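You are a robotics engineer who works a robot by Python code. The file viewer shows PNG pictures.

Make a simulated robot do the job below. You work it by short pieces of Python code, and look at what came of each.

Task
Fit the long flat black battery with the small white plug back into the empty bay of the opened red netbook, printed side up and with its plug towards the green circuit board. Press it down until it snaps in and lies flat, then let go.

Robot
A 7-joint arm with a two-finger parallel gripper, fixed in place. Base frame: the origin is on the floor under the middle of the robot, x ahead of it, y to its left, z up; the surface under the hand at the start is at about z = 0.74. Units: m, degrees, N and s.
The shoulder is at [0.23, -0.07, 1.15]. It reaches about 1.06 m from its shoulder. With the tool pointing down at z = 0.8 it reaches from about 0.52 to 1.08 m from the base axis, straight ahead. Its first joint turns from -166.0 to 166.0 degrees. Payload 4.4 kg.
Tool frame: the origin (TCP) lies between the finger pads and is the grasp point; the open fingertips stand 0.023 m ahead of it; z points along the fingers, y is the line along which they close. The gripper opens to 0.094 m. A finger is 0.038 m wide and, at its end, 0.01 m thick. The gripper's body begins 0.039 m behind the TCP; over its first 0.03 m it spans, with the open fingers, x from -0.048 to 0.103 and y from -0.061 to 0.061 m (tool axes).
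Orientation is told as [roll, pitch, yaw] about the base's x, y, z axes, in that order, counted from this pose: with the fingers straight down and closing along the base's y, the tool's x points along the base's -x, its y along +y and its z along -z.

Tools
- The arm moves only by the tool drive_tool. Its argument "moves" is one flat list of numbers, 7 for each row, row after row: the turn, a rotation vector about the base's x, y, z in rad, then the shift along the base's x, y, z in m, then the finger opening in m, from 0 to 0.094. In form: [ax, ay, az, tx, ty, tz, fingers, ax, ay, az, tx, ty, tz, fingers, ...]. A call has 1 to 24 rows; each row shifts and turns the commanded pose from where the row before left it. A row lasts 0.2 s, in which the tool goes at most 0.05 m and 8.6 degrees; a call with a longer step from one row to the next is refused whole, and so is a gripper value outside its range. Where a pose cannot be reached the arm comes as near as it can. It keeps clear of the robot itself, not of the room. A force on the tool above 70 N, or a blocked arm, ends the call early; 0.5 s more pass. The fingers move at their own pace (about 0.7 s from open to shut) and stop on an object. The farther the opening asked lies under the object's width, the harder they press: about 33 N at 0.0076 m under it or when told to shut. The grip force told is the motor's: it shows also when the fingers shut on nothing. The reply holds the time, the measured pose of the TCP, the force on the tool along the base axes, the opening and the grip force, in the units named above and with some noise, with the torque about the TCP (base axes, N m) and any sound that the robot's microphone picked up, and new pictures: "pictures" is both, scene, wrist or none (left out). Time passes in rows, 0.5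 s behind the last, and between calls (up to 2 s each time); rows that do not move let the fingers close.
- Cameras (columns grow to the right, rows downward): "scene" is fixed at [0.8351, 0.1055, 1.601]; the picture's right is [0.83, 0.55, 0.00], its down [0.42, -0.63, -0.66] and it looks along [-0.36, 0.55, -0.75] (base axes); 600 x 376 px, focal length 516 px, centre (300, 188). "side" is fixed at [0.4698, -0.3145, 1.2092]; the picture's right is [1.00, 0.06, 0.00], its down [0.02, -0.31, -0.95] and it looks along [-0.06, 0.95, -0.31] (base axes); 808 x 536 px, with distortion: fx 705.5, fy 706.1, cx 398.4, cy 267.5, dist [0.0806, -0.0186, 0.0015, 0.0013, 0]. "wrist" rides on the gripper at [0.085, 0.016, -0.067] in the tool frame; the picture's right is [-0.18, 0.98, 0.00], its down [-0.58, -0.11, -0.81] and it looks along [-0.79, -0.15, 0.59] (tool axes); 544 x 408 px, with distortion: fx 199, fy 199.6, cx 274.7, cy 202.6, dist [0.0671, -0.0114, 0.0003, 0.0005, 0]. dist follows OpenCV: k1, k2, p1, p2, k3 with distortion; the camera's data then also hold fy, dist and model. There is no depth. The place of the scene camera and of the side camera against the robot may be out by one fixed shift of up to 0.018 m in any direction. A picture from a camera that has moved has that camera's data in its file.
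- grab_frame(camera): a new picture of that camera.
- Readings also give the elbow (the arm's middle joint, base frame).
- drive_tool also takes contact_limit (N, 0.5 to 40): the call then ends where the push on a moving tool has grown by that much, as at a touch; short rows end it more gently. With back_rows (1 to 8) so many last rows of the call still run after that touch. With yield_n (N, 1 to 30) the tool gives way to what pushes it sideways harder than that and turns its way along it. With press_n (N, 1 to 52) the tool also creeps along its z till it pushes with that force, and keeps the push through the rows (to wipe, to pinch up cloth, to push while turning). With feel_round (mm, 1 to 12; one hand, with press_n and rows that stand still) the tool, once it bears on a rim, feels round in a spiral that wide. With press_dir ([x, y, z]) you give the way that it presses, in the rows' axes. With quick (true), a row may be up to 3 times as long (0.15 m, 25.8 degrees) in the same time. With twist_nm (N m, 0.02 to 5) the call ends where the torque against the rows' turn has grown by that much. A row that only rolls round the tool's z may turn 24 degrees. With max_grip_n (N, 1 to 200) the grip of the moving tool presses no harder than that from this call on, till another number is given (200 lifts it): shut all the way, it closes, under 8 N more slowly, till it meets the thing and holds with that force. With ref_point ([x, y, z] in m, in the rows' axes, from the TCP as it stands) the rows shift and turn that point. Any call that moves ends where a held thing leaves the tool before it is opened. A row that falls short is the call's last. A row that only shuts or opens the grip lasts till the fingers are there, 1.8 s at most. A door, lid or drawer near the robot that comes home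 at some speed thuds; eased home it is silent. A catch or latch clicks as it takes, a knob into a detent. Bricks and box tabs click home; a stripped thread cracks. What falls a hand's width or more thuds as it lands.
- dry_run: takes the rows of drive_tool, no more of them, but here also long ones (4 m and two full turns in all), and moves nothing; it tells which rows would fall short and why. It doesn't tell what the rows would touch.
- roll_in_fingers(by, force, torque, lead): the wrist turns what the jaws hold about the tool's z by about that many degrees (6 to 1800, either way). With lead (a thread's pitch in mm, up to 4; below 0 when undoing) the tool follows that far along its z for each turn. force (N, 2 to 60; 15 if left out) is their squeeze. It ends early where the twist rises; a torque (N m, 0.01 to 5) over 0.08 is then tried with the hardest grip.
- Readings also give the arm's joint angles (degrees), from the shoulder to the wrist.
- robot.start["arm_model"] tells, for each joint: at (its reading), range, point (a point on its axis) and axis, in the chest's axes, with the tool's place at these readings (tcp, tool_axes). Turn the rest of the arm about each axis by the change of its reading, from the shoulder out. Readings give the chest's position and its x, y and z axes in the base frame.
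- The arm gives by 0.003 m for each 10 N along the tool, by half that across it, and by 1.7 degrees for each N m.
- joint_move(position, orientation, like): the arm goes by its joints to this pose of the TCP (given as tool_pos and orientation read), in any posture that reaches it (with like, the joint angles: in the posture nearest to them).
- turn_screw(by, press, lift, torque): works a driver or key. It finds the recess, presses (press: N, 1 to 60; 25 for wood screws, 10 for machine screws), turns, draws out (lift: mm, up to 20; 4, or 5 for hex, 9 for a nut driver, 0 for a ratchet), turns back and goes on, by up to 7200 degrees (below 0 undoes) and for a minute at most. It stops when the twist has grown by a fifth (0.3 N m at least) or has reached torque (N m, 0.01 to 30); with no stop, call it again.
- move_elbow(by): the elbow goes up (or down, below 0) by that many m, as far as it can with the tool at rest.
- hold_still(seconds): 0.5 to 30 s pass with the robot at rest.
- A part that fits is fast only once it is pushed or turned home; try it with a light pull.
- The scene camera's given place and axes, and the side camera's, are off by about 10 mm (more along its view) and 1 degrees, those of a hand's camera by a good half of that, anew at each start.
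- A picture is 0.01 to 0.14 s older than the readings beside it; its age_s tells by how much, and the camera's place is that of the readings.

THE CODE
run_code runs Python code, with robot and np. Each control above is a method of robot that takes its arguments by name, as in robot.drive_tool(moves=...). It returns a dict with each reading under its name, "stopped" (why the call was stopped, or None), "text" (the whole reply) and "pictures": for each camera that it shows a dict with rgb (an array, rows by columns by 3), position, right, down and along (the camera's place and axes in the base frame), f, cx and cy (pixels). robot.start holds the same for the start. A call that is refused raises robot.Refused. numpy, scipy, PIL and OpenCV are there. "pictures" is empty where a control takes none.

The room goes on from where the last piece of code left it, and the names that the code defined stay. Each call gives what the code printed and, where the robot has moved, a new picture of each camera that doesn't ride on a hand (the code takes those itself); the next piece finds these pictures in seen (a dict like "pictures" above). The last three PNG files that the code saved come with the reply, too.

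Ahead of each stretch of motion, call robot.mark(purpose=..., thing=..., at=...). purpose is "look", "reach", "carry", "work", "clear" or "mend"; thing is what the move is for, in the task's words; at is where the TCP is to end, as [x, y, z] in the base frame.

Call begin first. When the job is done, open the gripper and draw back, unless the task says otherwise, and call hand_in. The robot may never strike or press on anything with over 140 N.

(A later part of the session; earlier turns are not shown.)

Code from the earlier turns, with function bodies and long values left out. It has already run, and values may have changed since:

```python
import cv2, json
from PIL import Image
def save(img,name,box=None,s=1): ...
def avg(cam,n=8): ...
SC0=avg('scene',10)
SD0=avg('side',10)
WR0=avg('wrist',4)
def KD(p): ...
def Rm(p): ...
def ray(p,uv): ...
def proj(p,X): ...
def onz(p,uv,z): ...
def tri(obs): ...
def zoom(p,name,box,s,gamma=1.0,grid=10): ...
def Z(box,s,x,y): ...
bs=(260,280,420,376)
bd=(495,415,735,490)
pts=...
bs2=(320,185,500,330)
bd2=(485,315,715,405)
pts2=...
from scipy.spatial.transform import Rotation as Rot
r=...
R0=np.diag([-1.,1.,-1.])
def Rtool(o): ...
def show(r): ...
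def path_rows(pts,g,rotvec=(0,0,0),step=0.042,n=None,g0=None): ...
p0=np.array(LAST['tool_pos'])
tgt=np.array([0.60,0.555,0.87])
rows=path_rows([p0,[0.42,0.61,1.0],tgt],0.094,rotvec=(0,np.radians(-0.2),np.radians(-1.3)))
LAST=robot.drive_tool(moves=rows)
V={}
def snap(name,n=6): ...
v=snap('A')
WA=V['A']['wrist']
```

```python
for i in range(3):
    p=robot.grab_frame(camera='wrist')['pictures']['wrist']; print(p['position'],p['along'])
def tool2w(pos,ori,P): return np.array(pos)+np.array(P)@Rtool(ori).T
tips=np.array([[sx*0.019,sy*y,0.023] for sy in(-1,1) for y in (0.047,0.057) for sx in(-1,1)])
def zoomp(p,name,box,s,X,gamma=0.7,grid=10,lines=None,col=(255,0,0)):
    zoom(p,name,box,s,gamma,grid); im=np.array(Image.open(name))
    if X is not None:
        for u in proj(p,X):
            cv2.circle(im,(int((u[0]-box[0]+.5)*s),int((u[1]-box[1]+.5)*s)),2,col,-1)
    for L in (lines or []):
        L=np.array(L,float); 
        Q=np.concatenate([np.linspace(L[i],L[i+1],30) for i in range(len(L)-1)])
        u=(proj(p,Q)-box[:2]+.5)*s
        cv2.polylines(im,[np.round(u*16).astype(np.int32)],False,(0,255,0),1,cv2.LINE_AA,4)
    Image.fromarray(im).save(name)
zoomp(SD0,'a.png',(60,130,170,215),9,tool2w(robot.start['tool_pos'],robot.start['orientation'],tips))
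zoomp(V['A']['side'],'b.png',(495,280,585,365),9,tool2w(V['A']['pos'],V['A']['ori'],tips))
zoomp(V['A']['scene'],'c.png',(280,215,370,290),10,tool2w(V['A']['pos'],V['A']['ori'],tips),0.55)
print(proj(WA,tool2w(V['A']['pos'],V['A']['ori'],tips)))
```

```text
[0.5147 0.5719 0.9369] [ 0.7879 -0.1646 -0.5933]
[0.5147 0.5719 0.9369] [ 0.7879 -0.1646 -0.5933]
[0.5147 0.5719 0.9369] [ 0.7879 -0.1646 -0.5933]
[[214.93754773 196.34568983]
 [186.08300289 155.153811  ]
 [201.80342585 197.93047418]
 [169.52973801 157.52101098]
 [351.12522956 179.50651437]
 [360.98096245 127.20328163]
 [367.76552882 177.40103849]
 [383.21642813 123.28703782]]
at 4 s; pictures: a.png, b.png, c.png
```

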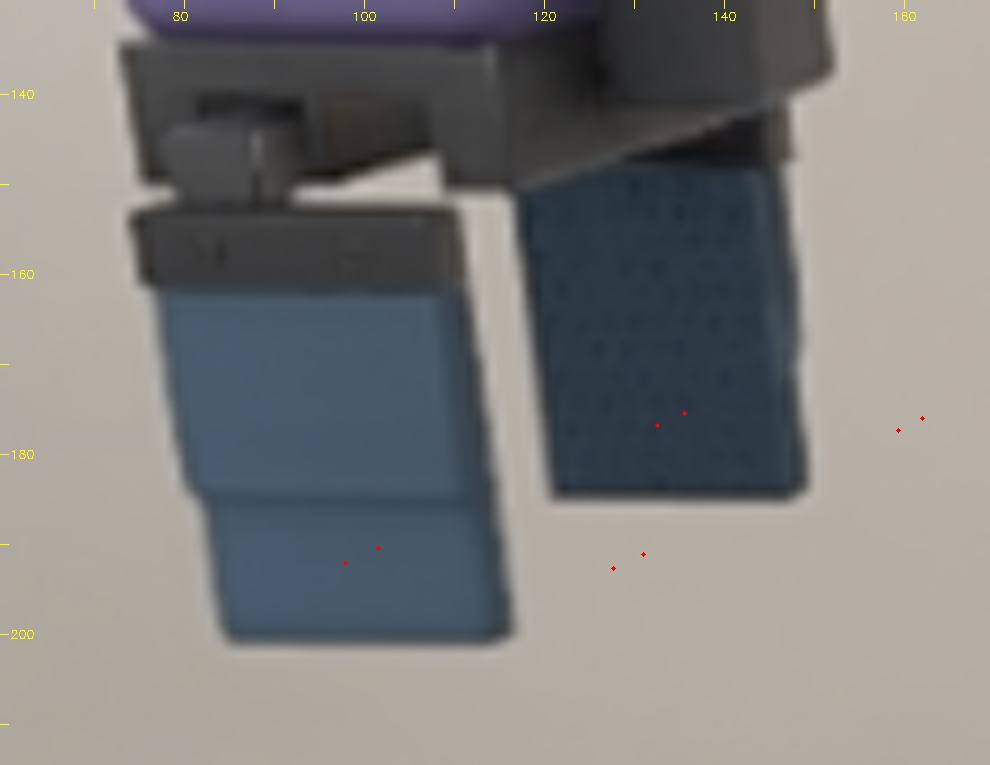

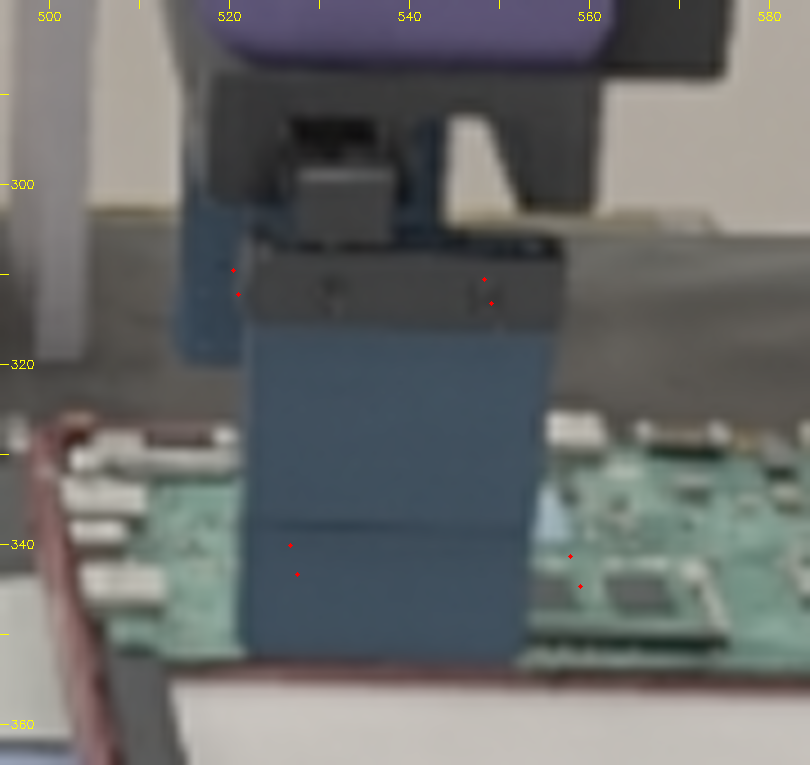

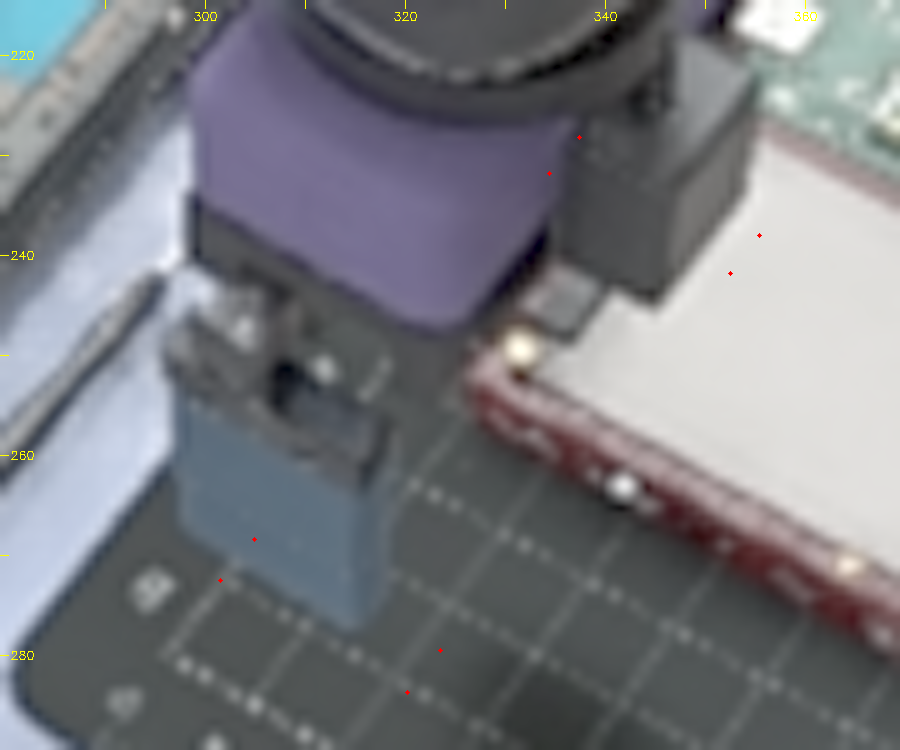

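```python
from scipy.optimize import least_squares
OBS=[] # (name, view, uv, sigma)
VIEWS={'sc':('scene',SC0),'sd':('side',SD0),'wA':('wrist',WA),'w0':('wrist',WR0)}
def ob(n,v,uv,s=0.5): OBS.append((n,v,np.array(uv,float),s))
for k,(a,b) in {**pts,**pts2}.items():
    s=1.0 if k.startswith(('bat','spk','screw_fl','plug','label','screw_nr')) else 0.5
    ob(k,'sc',a,s); ob(k,'sd',b,s)
bw=(100,30); bw2=(310,0); bw3=(310,110)
dw=[(655,30),(720,213),(779,361),(821,487),(861,591),(892,682),(921,757),(949,828),(969,888),(990,942),(1007,990),(1023,1036),(1037,1076),(1050,1112),(1063,1145)]
ds=[(260,40),(329,83),(398,124),(469,165),(541,208),(614,252),(688,297),(764,342),(841,387),(920,433),(998,479),(1078,526),(1157,574),(1238,622)]
dd=[(27,46),(121,46),(217,50),(313,53),(408,57),(506,61),(600,63),(698,67),(796,70),(894,75),(992,78),(1094,83),(1192,86),(1293,91),(1394,93)]
for i,u in enumerate(dw): ob(f'm{2*i}','wA',Z(bw,6,*u))
for i,u in enumerate(ds): ob(f'm{2*i}','sc',Z(bs,8,*u))
for i,u in enumerate(dd): ob(f'm{2*i}','sd',Z(bd,6,*u))
ob('screw_nl','wA',Z(bw2,6,217,341)); ob('chip','wA',Z(bw2,6,1182,620),1); ob('chipA','wA',Z(bw2,6,902,696))
ob('chipB','wA',Z(bw3,6,850,126)); ob('white_front','wA',Z(bw3,6,137,487)); ob('brass2','wA',Z(bw3,6,150,185))
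ob('brass2','sc',Z(bs2,7,315,605)); ob('brass2','sd',Z(bd2,6,511,385),1)
ob('bat_far_left','wA',Z(bw,6,538,160),1); ob('bat_near_left','wA',Z(bw,6,72,262),1); ob('bat_far_right','wA',Z(bw,6,963,1083),1)
ob('bat_near_right','wA',Z(bw,6,728,1105),1); ob('bat_near_right','sd',Z(bd,6,1340,345),1)
ob('plug','wA',Z(bw,6,848,817),1); ob('label_l','wA',Z(bw,6,338,600),1)
ob('spkL_far_in','wA',Z(bw2,6,918,205),1)
FIX=[] # (world pt, view, uv, sigma)
def fx(P,pose,v,uv,s=1.0): FIX.append((tool2w(pose[0],pose[1],P),v,np.array(uv,float),s))
def posefromwrist(p):
    return None
P0=(robot.start['tool_pos'],robot.start['orientation']); PA=(V['A']['pos'],V['A']['ori'])
b=(60,130)
fx([.019,-.057,.023],P0,'sd',Z(b,9,225,643)); fx([-.019,-.057,.023],P0,'sd',Z(b,9,497,645)); fx([.019,.047,.023],P0,'sd',Z(b,9,552,499)); fx([-.019,.047,.023],P0,'sd',Z(b,9,790,500))
b=(495,280)
fx([.019,-.057,.023],PA,'sd',Z(b,9,245,661)); fx([-.019,-.057,.023],PA,'sd',Z(b,9,523,665)); fx([.019,.047,.023],PA,'sd',Z(b,9,178,364))
b=(280,215)
fx([.019,-.057,.023],PA,'sc',Z(b,10,181,527)); fx([-.019,-.057,.023],PA,'sc',Z(b,10,352,632))
fx([.019,-.047,.023],PA,'wA',Z(bw,6,508,704),2); fx([-.019,-.047,.023],PA,'wA',Z(bw,6,674,957),2); fx([.019,.047,.023],PA,'wA',Z(bw3,6,288,66),2); fx([-.019,.047,.023],PA,'wA',Z(bw3,6,236,372),2)
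def corr(p,c):
    q=dict(p); R=Rm(p); U,_,Vt=np.linalg.svd(R); R=U@Vt
    q['position']=np.array(p['position'])+c[:3]@R
    R2=Rot.from_rotvec(c[3:6]).as_matrix()@R
    q['right'],q['down'],q['along']=R2
    return q
def BA(flat=('m',),verbose=True):
    names=sorted({o[0] for o in OBS if sum(1 for q in OBS if q[0]==o[0])>=2})
    X0=np.array([tri([(VIEWS[v][1],uv) for n,v,uv,s in OBS if n==k])[0] for k in names])
    idx={k:i for i,k in enumerate(names)}
    wv=[v for v in VIEWS if VIEWS[v][0]=='wrist']
    nv=18+6*len(wv)
    byv={v:[(idx[n],uv,s) for n,vv,uv,s in OBS if vv==v and n in idx] for v in VIEWS}
    def cams(x):
        C={'scene':x[0:6],'side':x[6:12],'wrist':x[12:18]}
        out={}
        for v,(t,p) in VIEWS.items():
            q=corr(p,C[t])
            if t=='wrist': j=wv.index(v); q=corr(q,x[18+6*j:24+6*j])
            out[v]=q
        return out
    mi=[idx[k] for k in names if k[0]=='m' and k[1:2].isdigit() or k.startswith('mg')]
    bi=[idx[k] for k in names if k.startswith('bat_')]
    def res(x):
        cs=cams(x); X=x[nv:].reshape(-1,3); out=[]
        for v,L in byv.items():
            if L: out.append(((proj(cs[v],X[[l[0] for l in L]])-np.array([l[1] for l in L]))/np.array([l[2] for l in L])[:,None]).ravel())
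        for Xw,v,uv,s in FIX: out.append((proj(cs[v],Xw)[0]-uv)/s)
        out+= [x[0:3]/.012,x[3:6]/.015,x[6:9]/.012,x[9:12]/.015,x[12:15]/.004,x[15:18]/.008]
        for j in range(len(wv)): out+=[x[18+6*j:21+6*j]/.0005,x[21+6*j:24+6*j]/.0015]
        out.append((X[mi,2]-X[mi,2].mean())/.0002)
        out.append((X[bi,2]-X[bi,2].mean())/.0003)
        return np.concatenate(out)
    s=least_squares(res,np.r_[np.zeros(nv),X0.ravel()],loss='soft_l1',f_scale=1.5,x_scale=0.001)
    cs=cams(s.x); X=s.x[nv:].reshape(-1,3)
    if verbose:
        print('cost',s.cost); print((s.x[:nv].reshape(-1,6)*[1000,1000,1000,57.3,57.3,57.3]).round(2))
        for k in names:
            print(k,X[idx[k]].round(4),[(v,*np.round(proj(cs[v],X[idx[k]])[0]-uv,1).tolist()) for n,v,uv,_ in OBS if n==k])
        for Xw,v,uv,_ in FIX: print(v,(proj(cs[v],Xw)[0]-uv).round(1),end=' ')
    return s.x[:18].reshape(3,6),cs,{k:X[idx[k]] for k in names}
CC,CS,XP=BA()
```

```text
cost 15.747188518545789
[[ 1.680e+00 -1.240e+00 -2.561e+01  4.700e-01 -3.300e-01  2.500e-01]
 [ 7.460e+00 -8.810e+00  1.171e+01 -1.200e-01 -2.100e-01 -3.200e-01]
 [ 1.060e+00  4.680e+00 -1.900e+00 -8.000e-02 -2.400e-01  4.800e-01]
 [ 2.000e-02  6.000e-02 -3.000e-02 -0.000e+00 -1.000e-02  1.000e-02]
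 [-0.000e+00 -0.000e+00 -0.000e+00 -0.000e+00  0.000e+00  0.000e+00]]
bat_far_left [0.5659 0.4914 0.7457] [('sc', -0.1, 0.1), ('sd', -0.3, 1.2), ('wA', 0.4, -0.0)]
bat_far_right [0.7913 0.4921 0.7457] [('sc', 0.4, 0.7), ('sd', -0.5, 0.9), ('wA', 0.7, -0.5)]
bat_near_left [0.5658 0.4186 0.7455] [('sc', -0.4, -0.5), ('sd', 1.0, -1.6), ('wA', -0.5, 0.1)]
bat_near_right [0.7911 0.4179 0.7455] [('wA', -0.3, 0.3), ('sd', -0.0, -0.4)]
brass2 [0.6615 0.609  0.7583] [('wA', -0.1, -0.0), ('sc', 0.1, -0.2), ('sd', 0.1, 0.2)]
chip [0.6553 0.7548 0.7578] [('sc', -0.1, -0.3), ('sd', -0.0, 0.3), ('wA', 0.0, 0.5)]
chipA [0.6583 0.721  0.7589] [('sc', 0.1, 0.0), ('sd', -0.0, -0.1), ('wA', -0.0, -0.0)]
chipB [0.6745 0.7214 0.7587] [('sc', 0.1, -0.0), ('sd', -0.0, -0.1), ('wA', -0.1, -0.1)]
label_l [0.6191 0.4193 0.7456] [('sc', 0.6, -0.7), ('sd', 1.0, 0.0), ('wA', -0.5, -0.7)]
label_r [0.6569 0.4246 0.747 ] [('sc', 0.1, 0.2), ('sd', -0.1, -0.1)]
m0 [0.5568 0.5124 0.7433] [('wA', -0.0, -0.0), ('sc', -0.1, 0.3), ('sd', 0.1, -0.4)]
m10 [0.6568 0.5119 0.7434] [('wA', 0.0, -0.0), ('sc', 0.1, 0.2), ('sd', -0.1, -0.1)]
m12 [0.6763 0.512  0.7434] [('wA', 0.0, 0.2), ('sc', -0.1, -0.1), ('sd', -0.1, 0.1)]
m14 [0.6967 0.5123 0.7434] [('wA', -0.2, -0.1), ('sc', 0.1, -0.2), ('sd', 0.1, -0.1)]
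m16 [0.7166 0.5121 0.7434] [('wA', 0.1, 0.1), ('sc', -0.1, -0.1), ('sd', 0.0, 0.1)]
m18 [0.7366 0.5122 0.7433] [('wA', -0.0, 0.1), ('sc', -0.2, -0.1), ('sd', 0.1, -0.1)]
m2 [0.5767 0.5122 0.7434] [('wA', 0.1, -0.0), ('sc', -0.1, 0.0), ('sd', 0.1, 0.1)]
m20 [0.7563 0.5121 0.7434] [('wA', 0.1, 0.1), ('sc', -0.2, -0.1), ('sd', 0.1, 0.0)]
m22 [0.7767 0.5119 0.7434] [('wA', 0.1, -0.0), ('sc', -0.0, 0.1), ('sd', -0.0, -0.1)]
m24 [0.7962 0.5119 0.7434] [('wA', 0.1, -0.1), ('sc', 0.0, 0.0), ('sd', 0.0, 0.1)]
m26 [0.816  0.5117 0.7434] [('wA', 0.1, -0.1), ('sc', 0.1, 0.2), ('sd', -0.1, 0.0)]
m28 [0.8361 0.512  0.7434] [('wA', 0.2, 0.1), ('sd', -0.0, 0.2)]
m4 [0.5967 0.5126 0.7433] [('wA', -0.1, 0.1), ('sc', 0.1, -0.1), ('sd', -0.1, -0.2)]
m6 [0.6167 0.5121 0.7434] [('wA', 0.1, -0.0), ('sc', 0.0, 0.2), ('sd', -0.1, 0.0)]
m8 [0.6366 0.5123 0.7434] [('wA', -0.0, -0.0), ('sc', 0.1, 0.1), ('sd', -0.0, -0.1)]
plug [0.6855 0.4933 0.7484] [('sc', -0.1, 0.0), ('sd', -0.3, 0.2), ('wA', 0.1, 0.4)]
screw_fl [0.5836 0.7859 0.7611] [('sc', 0.1, 0.1), ('sd', -0.1, -0.0)]
screw_nl [0.5843 0.6125 0.7635] [('sc', -0.1, 0.1), ('sd', 0.1, -0.1), ('wA', 0.0, -0.1)]
screw_nr [0.8278 0.6135 0.7625] [('sc', -0.1, -0.2), ('sd', 0.1, 0.1)]
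spkL_far_in [0.5908 0.6909 0.7587] [('sc', 0.2, 0.5), ('sd', 0.2, -0.5), ('wA', -0.1, -0.2)]
spkR_far_in [0.8221 0.6891 0.76  ] [('sc', -0.2, -0.3), ('sd', 0.2, 0.1)]
sq [0.7411 0.6998 0.7567] [('sc', -0.0, -0.1), ('sd', 0.0, 0.0)]
sticker [0.6914 0.4187 0.7469] [('sc', -0.0, -0.0), ('sd', 0.0, 0.0)]
white_front [0.7478 0.6097 0.7584] [('sc', 0.0, 0.1), ('sd', -0.1, -0.0), ('wA', 0.0, 0.0)]
sd [-0.3  0.2] sd [-0.2  0.5] sd [-0.4 -0.1] sd [0.3 0.2] sd [-0.8 -0.6] sd [0.2 0.1] sd [0.3 0.1] sc [-0.4 -0.8] sc [ 0.6 -0.4] wA [0.8 0.1] wA [1.5 0.6] wA [-0.7 -0.3] wA [-1.3  2. ]
at 4 s; pictures: none, as the robot has not moved
```

```python
def ortho(p,x0,x1,y0,y1,z,ppm,name=None,gamma=0.7,lines=None):
    xs=np.arange(x0,x1,1/ppm); ys=np.arange(y1,y0,-1/ppm)
    X,Y=np.meshgrid(xs,ys); Pn=np.c_[X.ravel(),Y.ravel(),np.full(X.size,z)]
    K,D=KD(p); Xc=(Pn-p['position'])@Rm(p).T; x=Xc[:,0]/Xc[:,2]; y=Xc[:,1]/Xc[:,2]; r2=x*x+y*y
    k=1+D[0]*r2+D[1]*r2*r2
    u=K[0,0]*(x*k+2*D[2]*x*y+D[3]*(r2+2*x*x))+K[0,2]; v=K[1,1]*(y*k+D[2]*(r2+2*y*y)+2*D[3]*x*y)+K[1,2]
    u[r2>4.5]=-10
    im=cv2.remap(p['f32'],u.reshape(X.shape).astype(np.float32),v.reshape(X.shape).astype(np.float32),cv2.INTER_CUBIC)
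    raw=im
    im=(255*(np.clip(im,0,255)/255)**gamma).astype(np.uint8).copy()
    for xx in np.arange(np.ceil(x0*100)/100,x1,0.01):
        c=int(round((xx-x0)*ppm)); cv2.line(im,(c,0),(c,8),(255,255,0),1)
        if round(xx*100)%2==0: cv2.putText(im,f'{xx*1000:.0f}',(c-12,20),0,.4,(255,255,0),1)
    for yy in np.arange(np.ceil(y0*100)/100,y1,0.01):
        c=int(round((y1-yy)*ppm)); cv2.line(im,(0,c),(8,c),(255,255,0),1); cv2.putText(im,f'{yy*1000:.0f}',(10,c+4),0,.4,(255,255,0),1)
    for L in (lines or []):
        L=np.array(L)[:,:2]; u=np.c_[(L[:,0]-x0)*ppm,(y1-L[:,1])*ppm]
        cv2.polylines(im,[np.round(u*16).astype(np.int32)],False,(0,255,0),1,cv2.LINE_AA,4)
    if name: Image.fromarray(im).save(name)
    return im,raw
a=[ortho(CS[v],0.56,0.85,0.59,0.72,0.7585,4500)[0] for v in ('wA','sc')]
Image.fromarray(np.vstack(a)).save('a.png')
a=[ortho(CS[v],0.55,0.81,0.405,0.52,0.7465,5000,gamma=0.55)[0] for v in ('wA','sc')]
Image.fromarray(np.vstack(a)).save('b.png')
def wcam(pos,ori):
    R=Rtool(ori); Ra=Rtool(robot.start['orientation'])
    q=dict(WR0); q['position']=np.array(pos)+R@np.array([0.085,0.016,-0.067])
    M=Rm(WR0)@Ra@R.T; q['right'],q['down'],q['along']=M
    return corr(q,CC[2])
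for pos in ([0.625,0.47,0.815],[0.63,0.465,0.81],[0.651,0.455,0.767]):
    print(proj(wcam(pos,[0,0,0]),[XP[k] for k in('bat_far_left','bat_near_left','bat_far_right','bat_near_right','plug')]).round(0).tolist())
```

```text
[[295.0, -3.0], [159.0, 29.0], [310.0, 225.0], [259.0, 229.0], [308.0, 173.0]]
[[305.0, -20.0], [159.0, 17.0], [314.0, 226.0], [261.0, 230.0], [314.0, 173.0]]
[[358.0, -131.0], [92.0, -48.0], [327.0, 249.0], [264.0, 253.0], [334.0, 194.0]]
at 4 s; pictures: a.png, b.png
```

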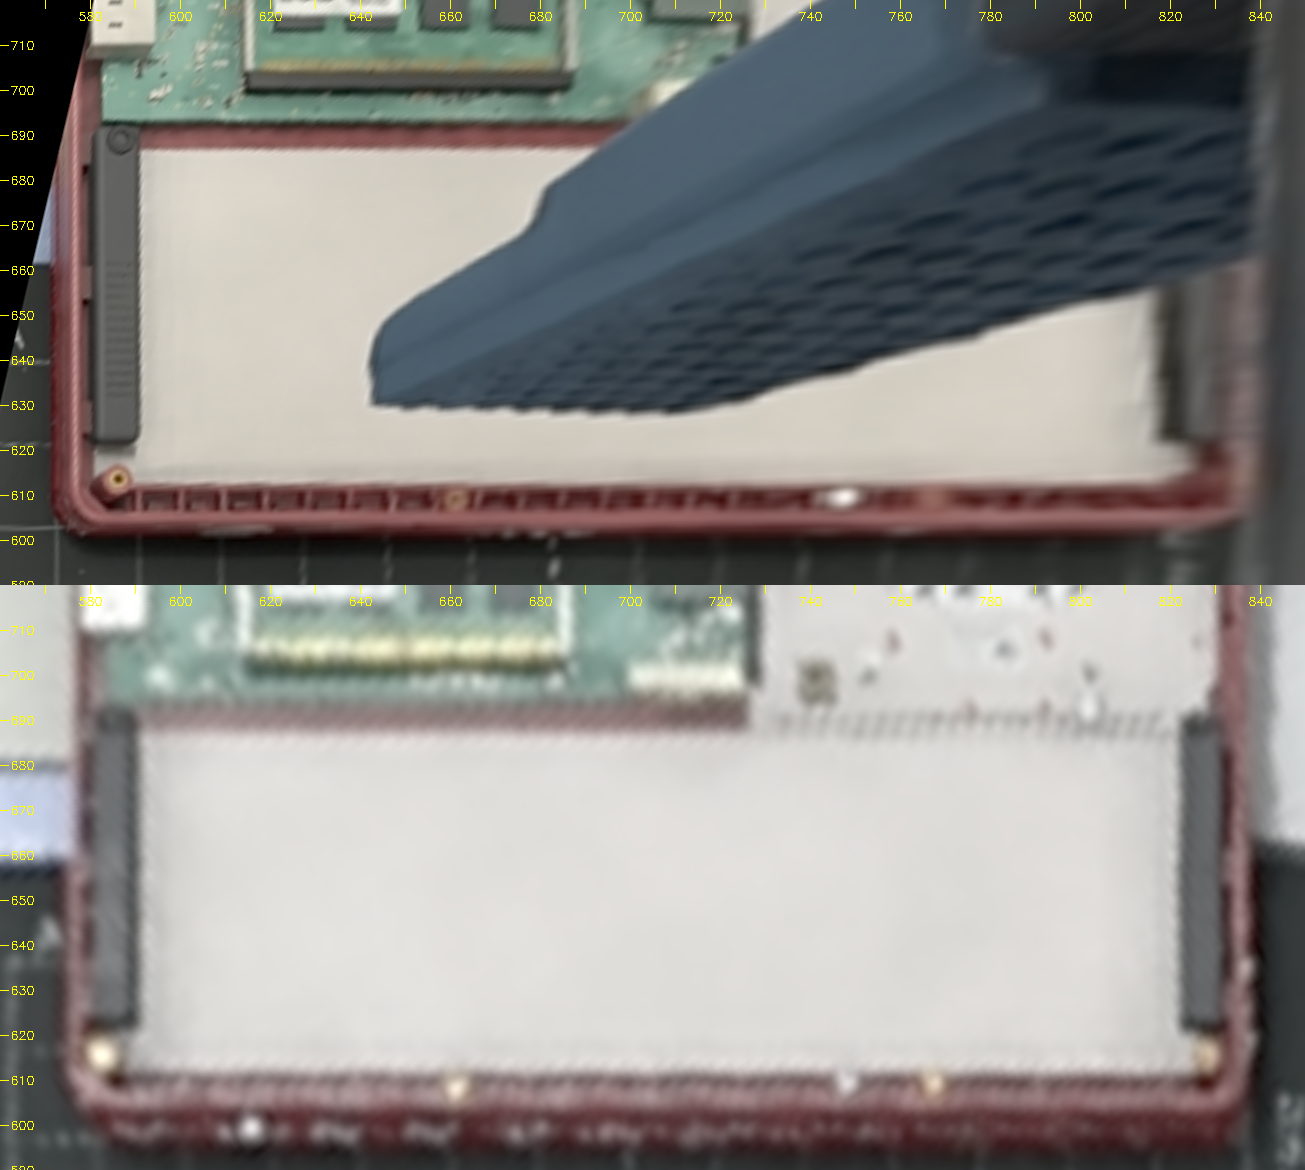

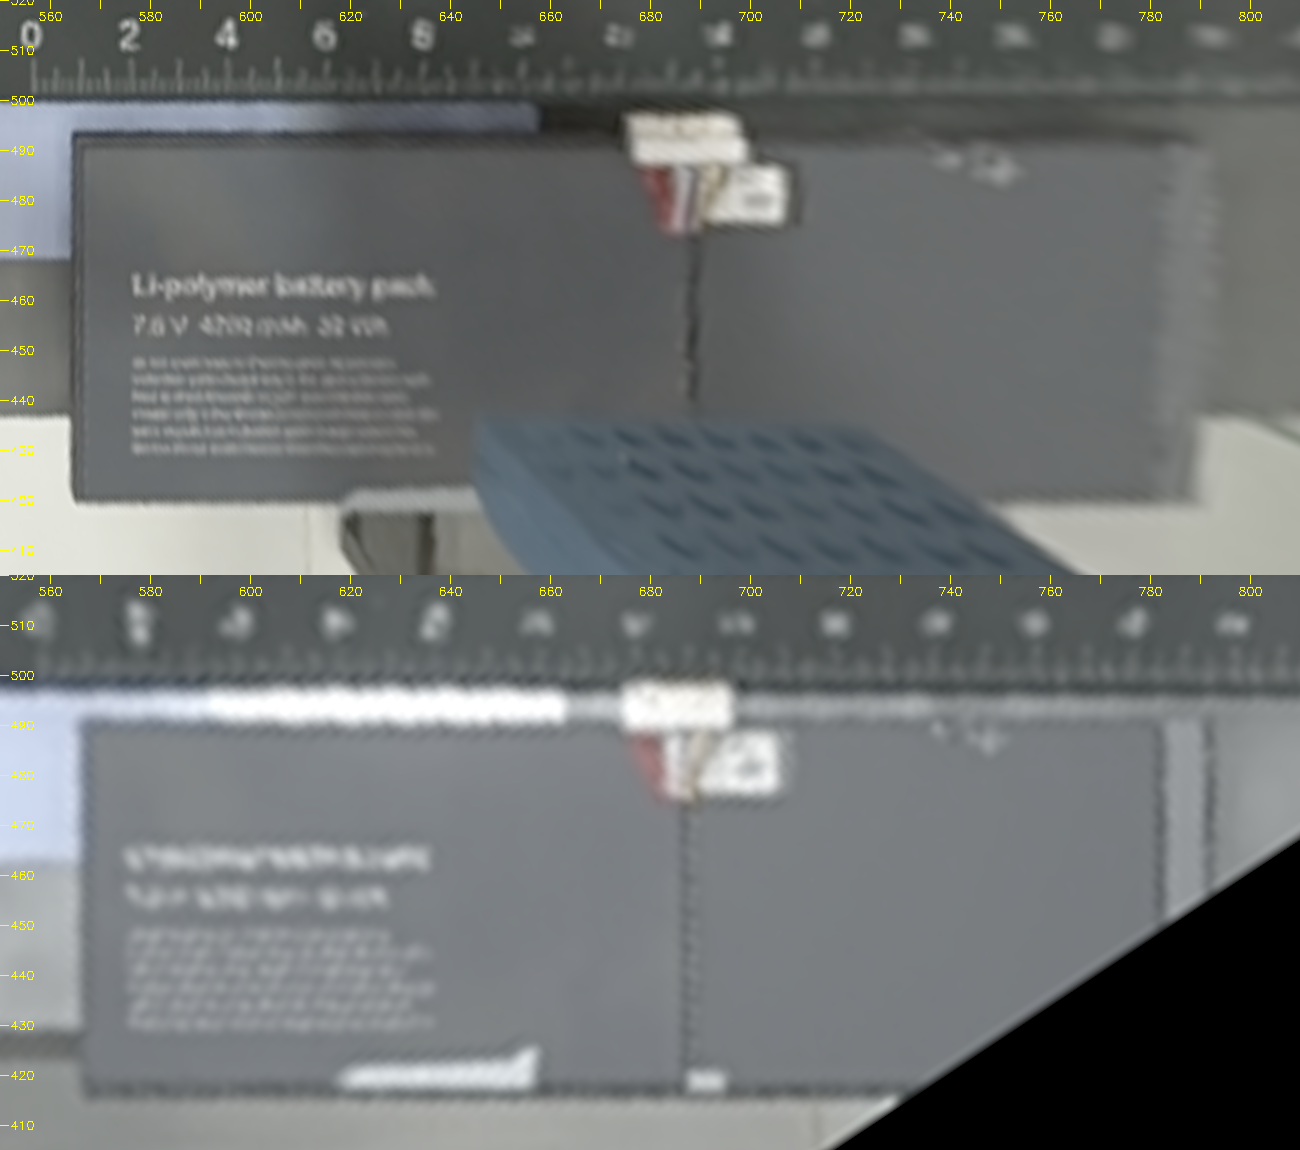

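```python
CMD=np.array([0.60,0.555,0.87])
robot.mark(purpose='reach',thing='battery',at=[0.651,0.4545,0.767])
p0=np.array(LAST['tool_pos'])
tgt=np.array([0.651,0.4545,0.785])
rows=path_rows([p0+[0.0005,0.0003,-0.0004],[0.648,0.46,0.85],tgt],0.086,rotvec=(0,0,np.radians(1.35)),step=0.035,g0=0.094)
LAST=robot.drive_tool(moves=rows); show(LAST)
v=snap('B')
WB=v['wrist']; print(WB['position'],WB['along'],WB['right'])
zoom(WB,'a.png',(60,0,544,260),2.8,0.65,grid=20)
q=corr(WB,CC[2])
a=[ortho(q,0.57,0.81,0.405,0.53,0.7467,5000,gamma=0.55)[0]]
Image.fromarray(np.vstack(a)).save('b.png')
zoom(v['side'],'c.png',(495,370,735,490),6,0.6)
```

```text
{'t': 6.4, 'stopped': None, 'tool_pos': [0.649, 0.4525, 0.7868], 'orientation': [-0.1, 0.1, 0.0], 'wrist_force': [-0.3, -0.4, 0.5], 'ft_torque': [0.03, 0.0, -0.01], 'grip_width': 0.0861, 'grasp_force': 0.1}
[0.564  0.469  0.8551] [ 0.7927 -0.1491 -0.591 ] [ 1.844e-01  9.829e-01 -6.000e-04]
at 6 s; pictures: scene, side, a.png, b.png, c.png
```

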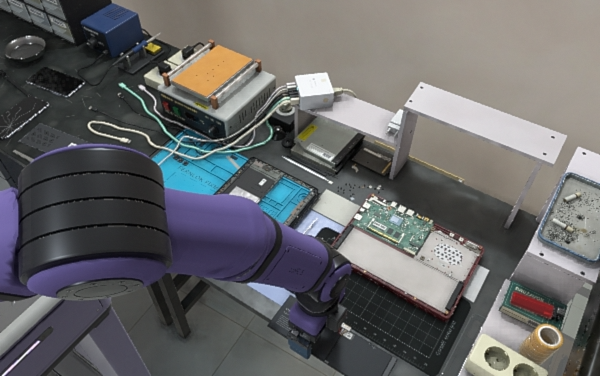

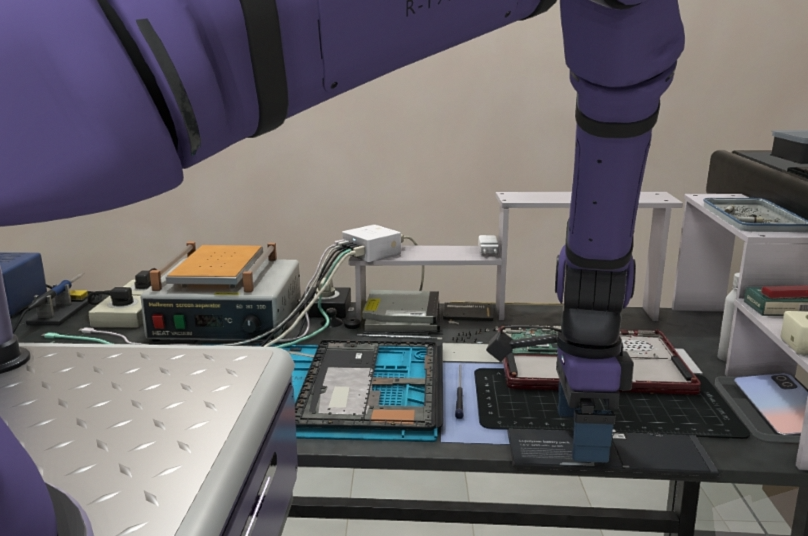

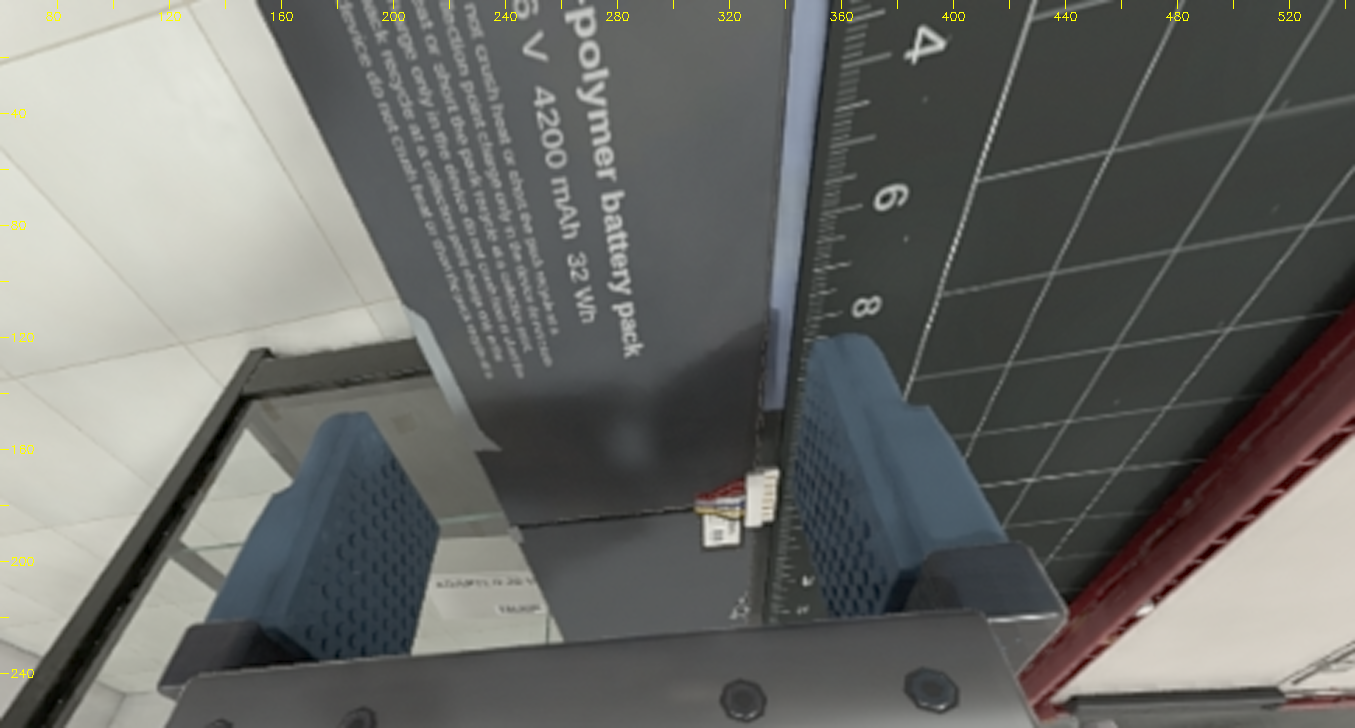

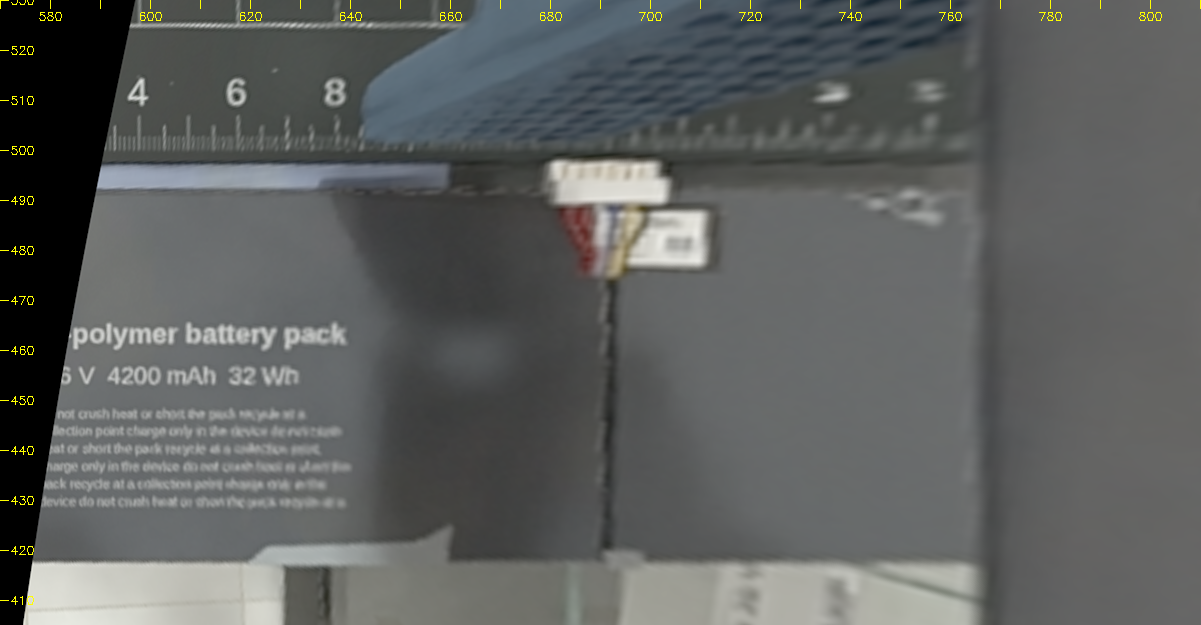

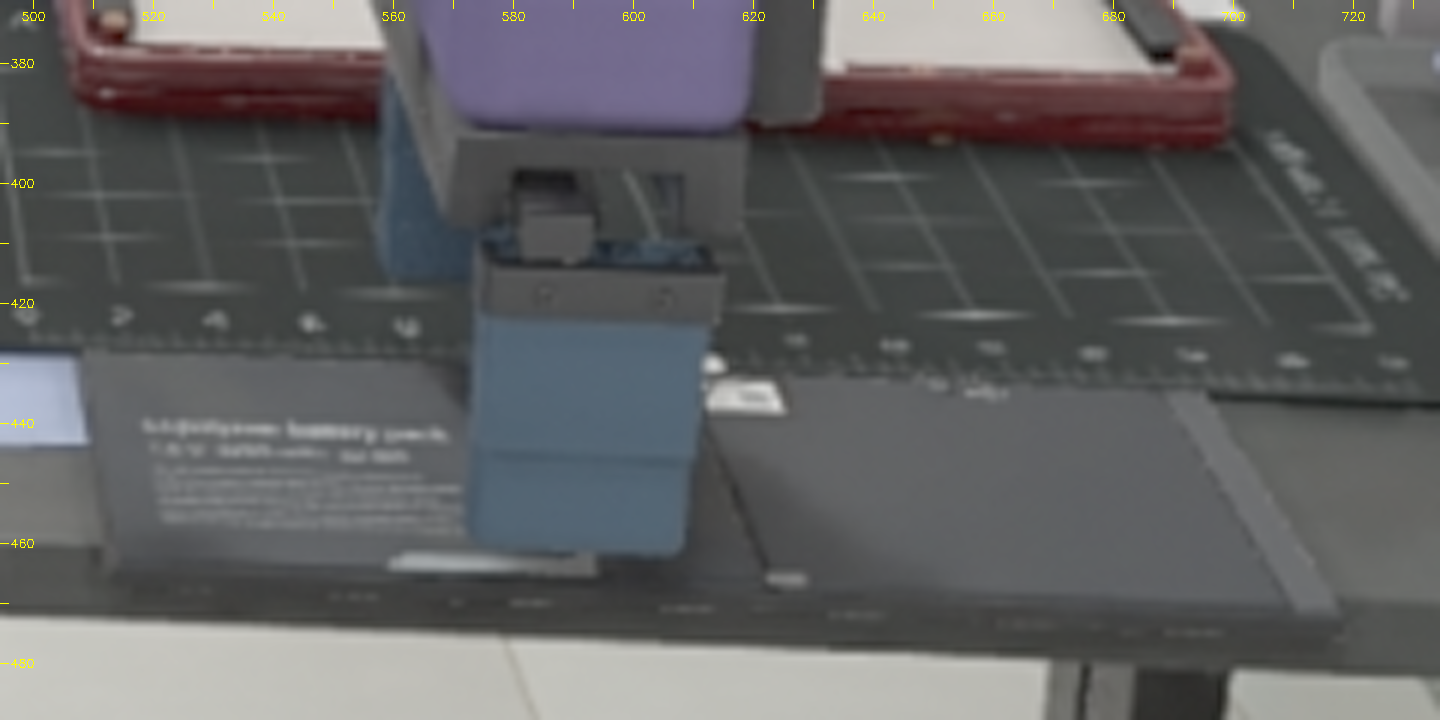

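```python
VIEWS['wB']=('wrist',WB); CS['wB']=corr(WB,CC[2])
def patch(p,X,hx,hy,ppm=4000):
    return ortho(p,X[0]-hx,X[0]+hx-1e-9,X[1]-hy+1e-9,X[1]+hy,X[2],ppm)[1].mean(2)
def match(pa,pb,X,hx,hy,srch=0.005,blur=0.5,ppm=4000):
    A=patch(pa,X,hx,hy,ppm); B=patch(pb,X,hx+srch,hy+srch,ppm)
    s=blur*ppm/1000
    f=lambda I:(cv2.GaussianBlur(I,(0,0),s)).astype(np.float32)
    M=cv2.matchTemplate(f(B),f(A),cv2.TM_CCOEFF_NORMED); _,mx,_,(i,j)=cv2.minMaxLoc(M)
    def sub(a,b,c): return 0.5*(a-c)/(a-2*b+c)
    if not(0<i<M.shape[1]-1 and 0<j<M.shape[0]-1): return None,0
    di=sub(M[j,i-1],M[j,i],M[j,i+1]); dj=sub(M[j-1,i],M[j,i],M[j+1,i])
    return np.array([(i+di)/ppm-srch,-((j+dj)/ppm-srch),0]),mx
def addm(name,X,ref,views,hx,hy,thr=0.75,srch=0.005,sig=0.35):
    global OBS
    X=np.array(X,float); new=[(name,ref,proj(CS[ref],X)[0],sig)]; msg=name
    for v in views:
        d,mx=match(CS[ref],CS[v],X,hx,hy,srch,blur=0.5 if v[0]=='w' else 1.0)
        msg+=f' | {v} {None if d is None else (d[:2]*1000).round(1)} {mx:.2f}'
        if mx>thr: new.append((name,v,proj(CS[v],X+d)[0],sig if v[0]=='w' else 0.4))
    print(msg)
    OBS=[o for o in OBS if o[0]!=name]+new
for k in('m4','m6','m8'): addm(k,XP[k],'wA',['wB','sc','sd'],0.005,0.005)
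for i,(x,y) in enumerate([(0.617,0.545),(0.637,0.545),(0.657,0.545),(0.637,0.565),(0.657,0.565),(0.677,0.565),(0.617,0.526),(0.637,0.526)]):
    addm(f'mg{i}',[x,y,0.7434],'wA',['wB'],0.006,0.006,srch=0.004)
addm('bat_t1',[0.598,0.459,0.7467],'wA',['wB','sc'],0.009,0.009,srch=0.004)
addm('bat_t2',[0.628,0.459,0.7467],'wA',['wB','sc'],0.012,0.009,srch=0.004)
addm('bat_t3',[0.742,0.4865,0.7467],'wA',['wB','sc'],0.012,0.004,srch=0.007)
addm('bat_lab',[0.703,0.481,0.7467],'wA',['wB','sc','sd'],0.008,0.007,srch=0.006)
for k in('bat_far_left','bat_far_right','bat_near_left','bat_near_right'):
    OBS=[((n.replace('bat_','c_'),v,uv,1.5) if n==k else (n,v,uv,s)) for n,v,uv,s in OBS]
bB=(60,0)
ob('white_front','wB',Z(bB,2.8,1146,611),0.7)
ob('label_r','wB',Z(bB,2.8,499,449),0.7)
ob('sticker','wB',Z(bB,2.8,517,535),1)
PB=(V['B']['pos'],V['B']['ori'])
b=(495,370)
fx([.019,-.053,.023],PB,'sd',Z(b,6,474,548)); fx([-.019,-.053,.023],PB,'sd',Z(b,6,682,555)); fx([.019,.043,.023],PB,'sd',Z(b,6,384,281))
CC,CS,XP=BA()
```

```text
m4 | wB [1.9 0.7] 0.95 | sc [0.2 0.1] 0.95 | sd [-0.2  0.4] 0.97
m6 | wB [2.2 0.7] 0.94 | sc [-0.   0.1] 0.98 | sd [0.  0.1] 0.97
m8 | wB [2.7 0.7] 0.95 | sc [-0.1  0. ] 0.92 | sd [ 0.2 -0.8] 0.97
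mg0 | wB [2.3 1.4] 0.82
mg1 | wB [2.7 1.5] 0.87
mg2 | wB [2.8 1.5] 0.75
mg3 | wB [2.6 1.7] 0.85
mg4 | wB [2.8 2. ] 0.87
mg5 | wB [3.1 2.1] 0.85
mg6 | wB [2.4 0.9] 0.91
mg7 | wB [2.8 1. ] 0.89
bat_t1 | wB [ 1.8 -0. ] 0.96 | sc [-0.5  0.4] 0.95
bat_t2 | wB [2.4 0.1] 0.96 | sc [-0.1  0.6] 0.96
bat_t3 | wB [5.4 1.4] 0.80 | sc [-2.2  0.5] 0.81
bat_lab | wB [4.5 1. ] 0.96 | sc [-0.9  0.9] 0.97 | sd [-0.6  2.5] 0.97
cost 19.43766150140293
[[ 5.980e+00 -3.690e+00 -2.425e+01  6.400e-01 -6.000e-02  3.300e-01]
 [ 1.174e+01 -1.043e+01  1.198e+01 -2.000e-02  3.000e-02 -2.900e-01]
 [ 1.180e+00  3.820e+00 -1.520e+00 -8.000e-02 -1.900e-01  7.500e-01]
 [ 7.000e-02  8.800e-01 -3.000e-02  6.000e-02 -4.000e-02  1.000e-02]
 [ 0.000e+00 -0.000e+00 -0.000e+00  0.000e+00 -0.000e+00 -0.000e+00]
 [-5.000e-02 -7.200e-01  1.000e-02 -6.000e-02  3.000e-02  1.000e-02]]
bat_lab [0.7024 0.4816 0.7482] [('wA', 0.1, 0.0), ('wB', -0.0, -0.1), ('sc', -0.1, -0.1), ('sd', 0.1, 0.0)]
bat_t1 [0.5982 0.459  0.7481] [('wA', -0.2, 0.0), ('wB', 0.1, 0.0), ('sc', 0.0, -0.1)]
bat_t2 [0.628  0.4592 0.7481] [('wA', -0.1, 0.0), ('wB', 0.0, 0.1), ('sc', -0.2, -0.2)]
bat_t3 [0.7407 0.4872 0.7483] [('wA', 0.0, -0.1), ('wB', -0.1, -0.1), ('sc', 0.4, -0.1)]
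brass2 [0.6614 0.6087 0.7585] [('wA', -0.1, -0.0), ('sc', 0.1, -0.2), ('sd', 0.1, 0.2)]
c_far_left [0.5663 0.4911 0.7473] [('sc', -0.1, -0.3), ('sd', -0.4, 0.3), ('wA', 0.1, 0.3)]
c_far_right [0.7911 0.4915 0.7479] [('sc', 0.1, 0.7), ('sd', -0.4, -0.1), ('wA', 0.2, 0.2)]
c_near_left [0.5666 0.4178 0.7446] [('sc', -0.5, 0.1), ('sd', 1.0, -0.3), ('wA', 0.0, -0.5)]
c_near_right [0.7917 0.4185 0.7454] [('wA', -0.0, -0.0), ('sd', 0.0, -0.0)]
chip [0.6546 0.7537 0.7579] [('sc', -0.1, -0.3), ('sd', -0.0, 0.3), ('wA', 0.2, 0.6)]
chipA [0.6577 0.7201 0.759 ] [('sc', -0.0, 0.1), ('sd', -0.0, 0.0), ('wA', 0.0, 0.0)]
chipB [0.6739 0.7206 0.7587] [('sc', 0.0, 0.0), ('sd', -0.0, -0.0), ('wA', -0.0, -0.0)]
label_l [0.6198 0.419  0.7462] [('sc', 0.6, -0.6), ('sd', 0.9, -0.0), ('wA', -0.5, -0.7)]
label_r [0.6577 0.4251 0.7471] [('sc', 0.3, 0.1), ('sd', -0.2, -0.0), ('wB', -0.0, -0.0)]
m0 [0.5572 0.5119 0.7437] [('wA', -0.1, -0.0), ('sc', 0.0, 0.3), ('sd', 0.1, -0.4)]
m10 [0.6571 0.5116 0.7438] [('wA', 0.0, -0.0), ('sc', 0.1, 0.3), ('sd', -0.2, -0.1)]
m12 [0.6766 0.5119 0.7438] [('wA', 0.0, 0.2), ('sc', -0.1, -0.1), ('sd', -0.1, 0.1)]
m14 [0.6969 0.5122 0.7437] [('wA', -0.1, -0.1), ('sc', 0.1, -0.1), ('sd', 0.0, -0.1)]
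m16 [0.7167 0.512  0.7438] [('wA', 0.1, 0.1), ('sc', -0.1, -0.0), ('sd', -0.0, 0.1)]
m18 [0.7368 0.5122 0.7437] [('wA', 0.0, 0.1), ('sc', -0.2, -0.0), ('sd', 0.1, -0.1)]
m2 [0.5771 0.5117 0.7438] [('wA', 0.1, -0.0), ('sc', -0.1, 0.0), ('sd', 0.1, 0.1)]
m20 [0.7565 0.5122 0.7437] [('wA', 0.1, 0.1), ('sc', -0.2, -0.0), ('sd', 0.0, 0.0)]
m22 [0.7767 0.5121 0.7438] [('wA', 0.1, -0.0), ('sc', -0.1, 0.2), ('sd', -0.0, -0.1)]
m24 [0.7962 0.5121 0.7438] [('wA', 0.1, -0.2), ('sc', -0.0, 0.1), ('sd', -0.0, 0.1)]
m26 [0.816  0.5119 0.7438] [('wA', 0.1, -0.1), ('sc', 0.1, 0.3), ('sd', -0.1, 0.0)]
m28 [0.836  0.5123 0.7438] [('wA', 0.2, 0.0), ('sd', -0.0, 0.2)]
m4 [0.597  0.5122 0.7438] [('wA', -0.0, -0.0), ('wB', 0.0, -0.0), ('sc', -0.1, -0.0), ('sd', 0.1, 0.1)]
m6 [0.6171 0.5118 0.7438] [('wA', 0.0, -0.0), ('wB', 0.0, 0.0), ('sc', 0.0, 0.1), ('sd', -0.1, 0.0)]
m8 [0.637  0.5119 0.7437] [('wA', -0.0, 0.1), ('wB', -0.0, 0.0), ('sc', 0.1, 0.1), ('sd', -0.2, -0.3)]
mg0 [0.6173 0.5446 0.7437] [('wA', 0.0, 0.1), ('wB', -0.0, -0.0)]
mg1 [0.6373 0.5447 0.7438] [('wA', 0.0, 0.1), ('wB', -0.0, -0.1)]
mg3 [0.6371 0.5645 0.7437] [('wA', -0.1, 0.1), ('wB', 0.0, -0.0)]
mg4 [0.6568 0.5647 0.7438] [('wA', 0.0, -0.1), ('wB', -0.0, 0.1)]
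mg5 [0.6767 0.5648 0.7438] [('wA', 0.1, -0.2), ('wB', -0.0, 0.1)]
mg6 [0.6174 0.5256 0.7437] [('wA', -0.0, 0.2), ('wB', -0.0, -0.1)]
mg7 [0.6374 0.5257 0.7438] [('wA', 0.0, 0.1), ('wB', -0.0, -0.1)]
plug [0.6859 0.4932 0.7488] [('sc', -0.0, 0.1), ('sd', -0.3, 0.2), ('wA', 0.2, 0.4)]
screw_fl [0.5829 0.7845 0.7612] [('sc', 0.0, 0.0), ('sd', -0.0, -0.0)]
screw_nl [0.5843 0.6119 0.7637] [('sc', -0.0, 0.1), ('sd', 0.1, -0.1), ('wA', -0.0, -0.1)]
screw_nr [0.8274 0.6137 0.7627] [('sc', -0.1, -0.1), ('sd', 0.1, 0.0)]
spkL_far_in [0.5904 0.6898 0.7589] [('sc', 0.2, 0.5), ('sd', 0.3, -0.4), ('wA', -0.1, -0.2)]
spkR_far_in [0.8214 0.6891 0.76  ] [('sc', -0.1, -0.3), ('sd', 0.2, 0.1)]
sq [0.7404 0.6994 0.7568] [('sc', -0.0, -0.1), ('sd', 0.0, 0.0)]
sticker [0.6921 0.4192 0.7471] [('sc', 0.2, 0.0), ('sd', -0.1, 0.0), ('wB', -0.2, 0.0)]
white_front [0.7475 0.6096 0.7587] [('sc', 0.0, 0.1), ('sd', -0.1, -0.1), ('wA', 0.1, 0.1), ('wB', -0.1, -0.2)]
sd [-0.3  0.1] sd [-0.3  0.4] sd [-0.1 -0.3] sd [0.5 0. ] sd [-1.3 -0.5] sd [-0.3  0.2] sd [0.2 0. ] sc [-0.6 -0.8] sc [ 0.3 -0.3] wA [ 0.4 -0.7] wA [1.2 0.1] wA [-0.3 -0.4] wA [-1.2  2.1] sd [ 0.  -0.2] sd [0.6 0.2] sd [ 1.3 -0. ]
at 6 s; pictures: none, as the robot has not moved
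```

```python
robot.mark(purpose='reach',thing='battery',at=[0.651,0.4548,0.767])
g=0.086
rows=[0,-0.001,0,0.0012,0.0012,-0.005,g, 0.001,0,0,0.0006,0.0008,-0.005,g, 0,0,0,0,0,-0.004,g, 0,0,0,0,0,-0.002,g]+[0,0,0,0,0,-0.0012,g]*4
LAST=robot.drive_tool(moves=rows,contact_limit=3); show(LAST); print(LAST['text'])
v=snap('C')
WC=v['wrist']; print(WC['position'],WC['along'],WC['right'])
zoom(WC,'a.png',(130,80,430,260),4.5,0.6,grid=20)
zoom(v['side'],'c.png',(540,400,680,490),8,0.55)
```

```text
{'t': 8.8, 'stopped': "stopped in row 8: the force on the tool changed by as much as was asked; the commanded pose now lies on the row's line, as far along as the tool got", 'tool_pos': [0.6519, 0.4562, 0.7664], 'orientation': [0.0, 0.1, 0.0], 'wrist_force': [0.7, -0.2, 0.2], 'ft_torque': [0.04, 0.02, -0.01], 'grip_width': 0.0861, 'grasp_force': 0.1}
t: 8.8
tool_pos: [0.6519, 0.4562, 0.7664]
orientation: [0.0, 0.1, 0.0]
wrist_force: [0.7, -0.2, 0.2]
ft_torque: [0.04, 0.02, -0.01]
grip_width: 0.0861
grasp_force: 0.1
joint angles: [-37.1, 69.7, 21.5, 85.5, -39.9, 32.5, 80.1]
elbow: [0.5808, 0.2163, 1.2777]
joints allow a turn about the tool's z of: [160.0, -270.0]
chest position: [0.2317, 0.0006, 1.1492]
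chest axes: [[1.0, 0.0, -0.0014], [0.0, 1.0, -0.0007], [0.0014, 0.0007, 1.0]]
stopped in row 8: the force on the tool changed by as much as was asked; the commanded pose now lies on the row's line, as far along as the tool got
[0.5661 0.4726 0.8356] [ 0.7934 -0.1493 -0.5901] [ 1.848e-01  9.827e-01 -2.000e-04]
at 9 s; pictures: scene, side, a.png, c.png
```

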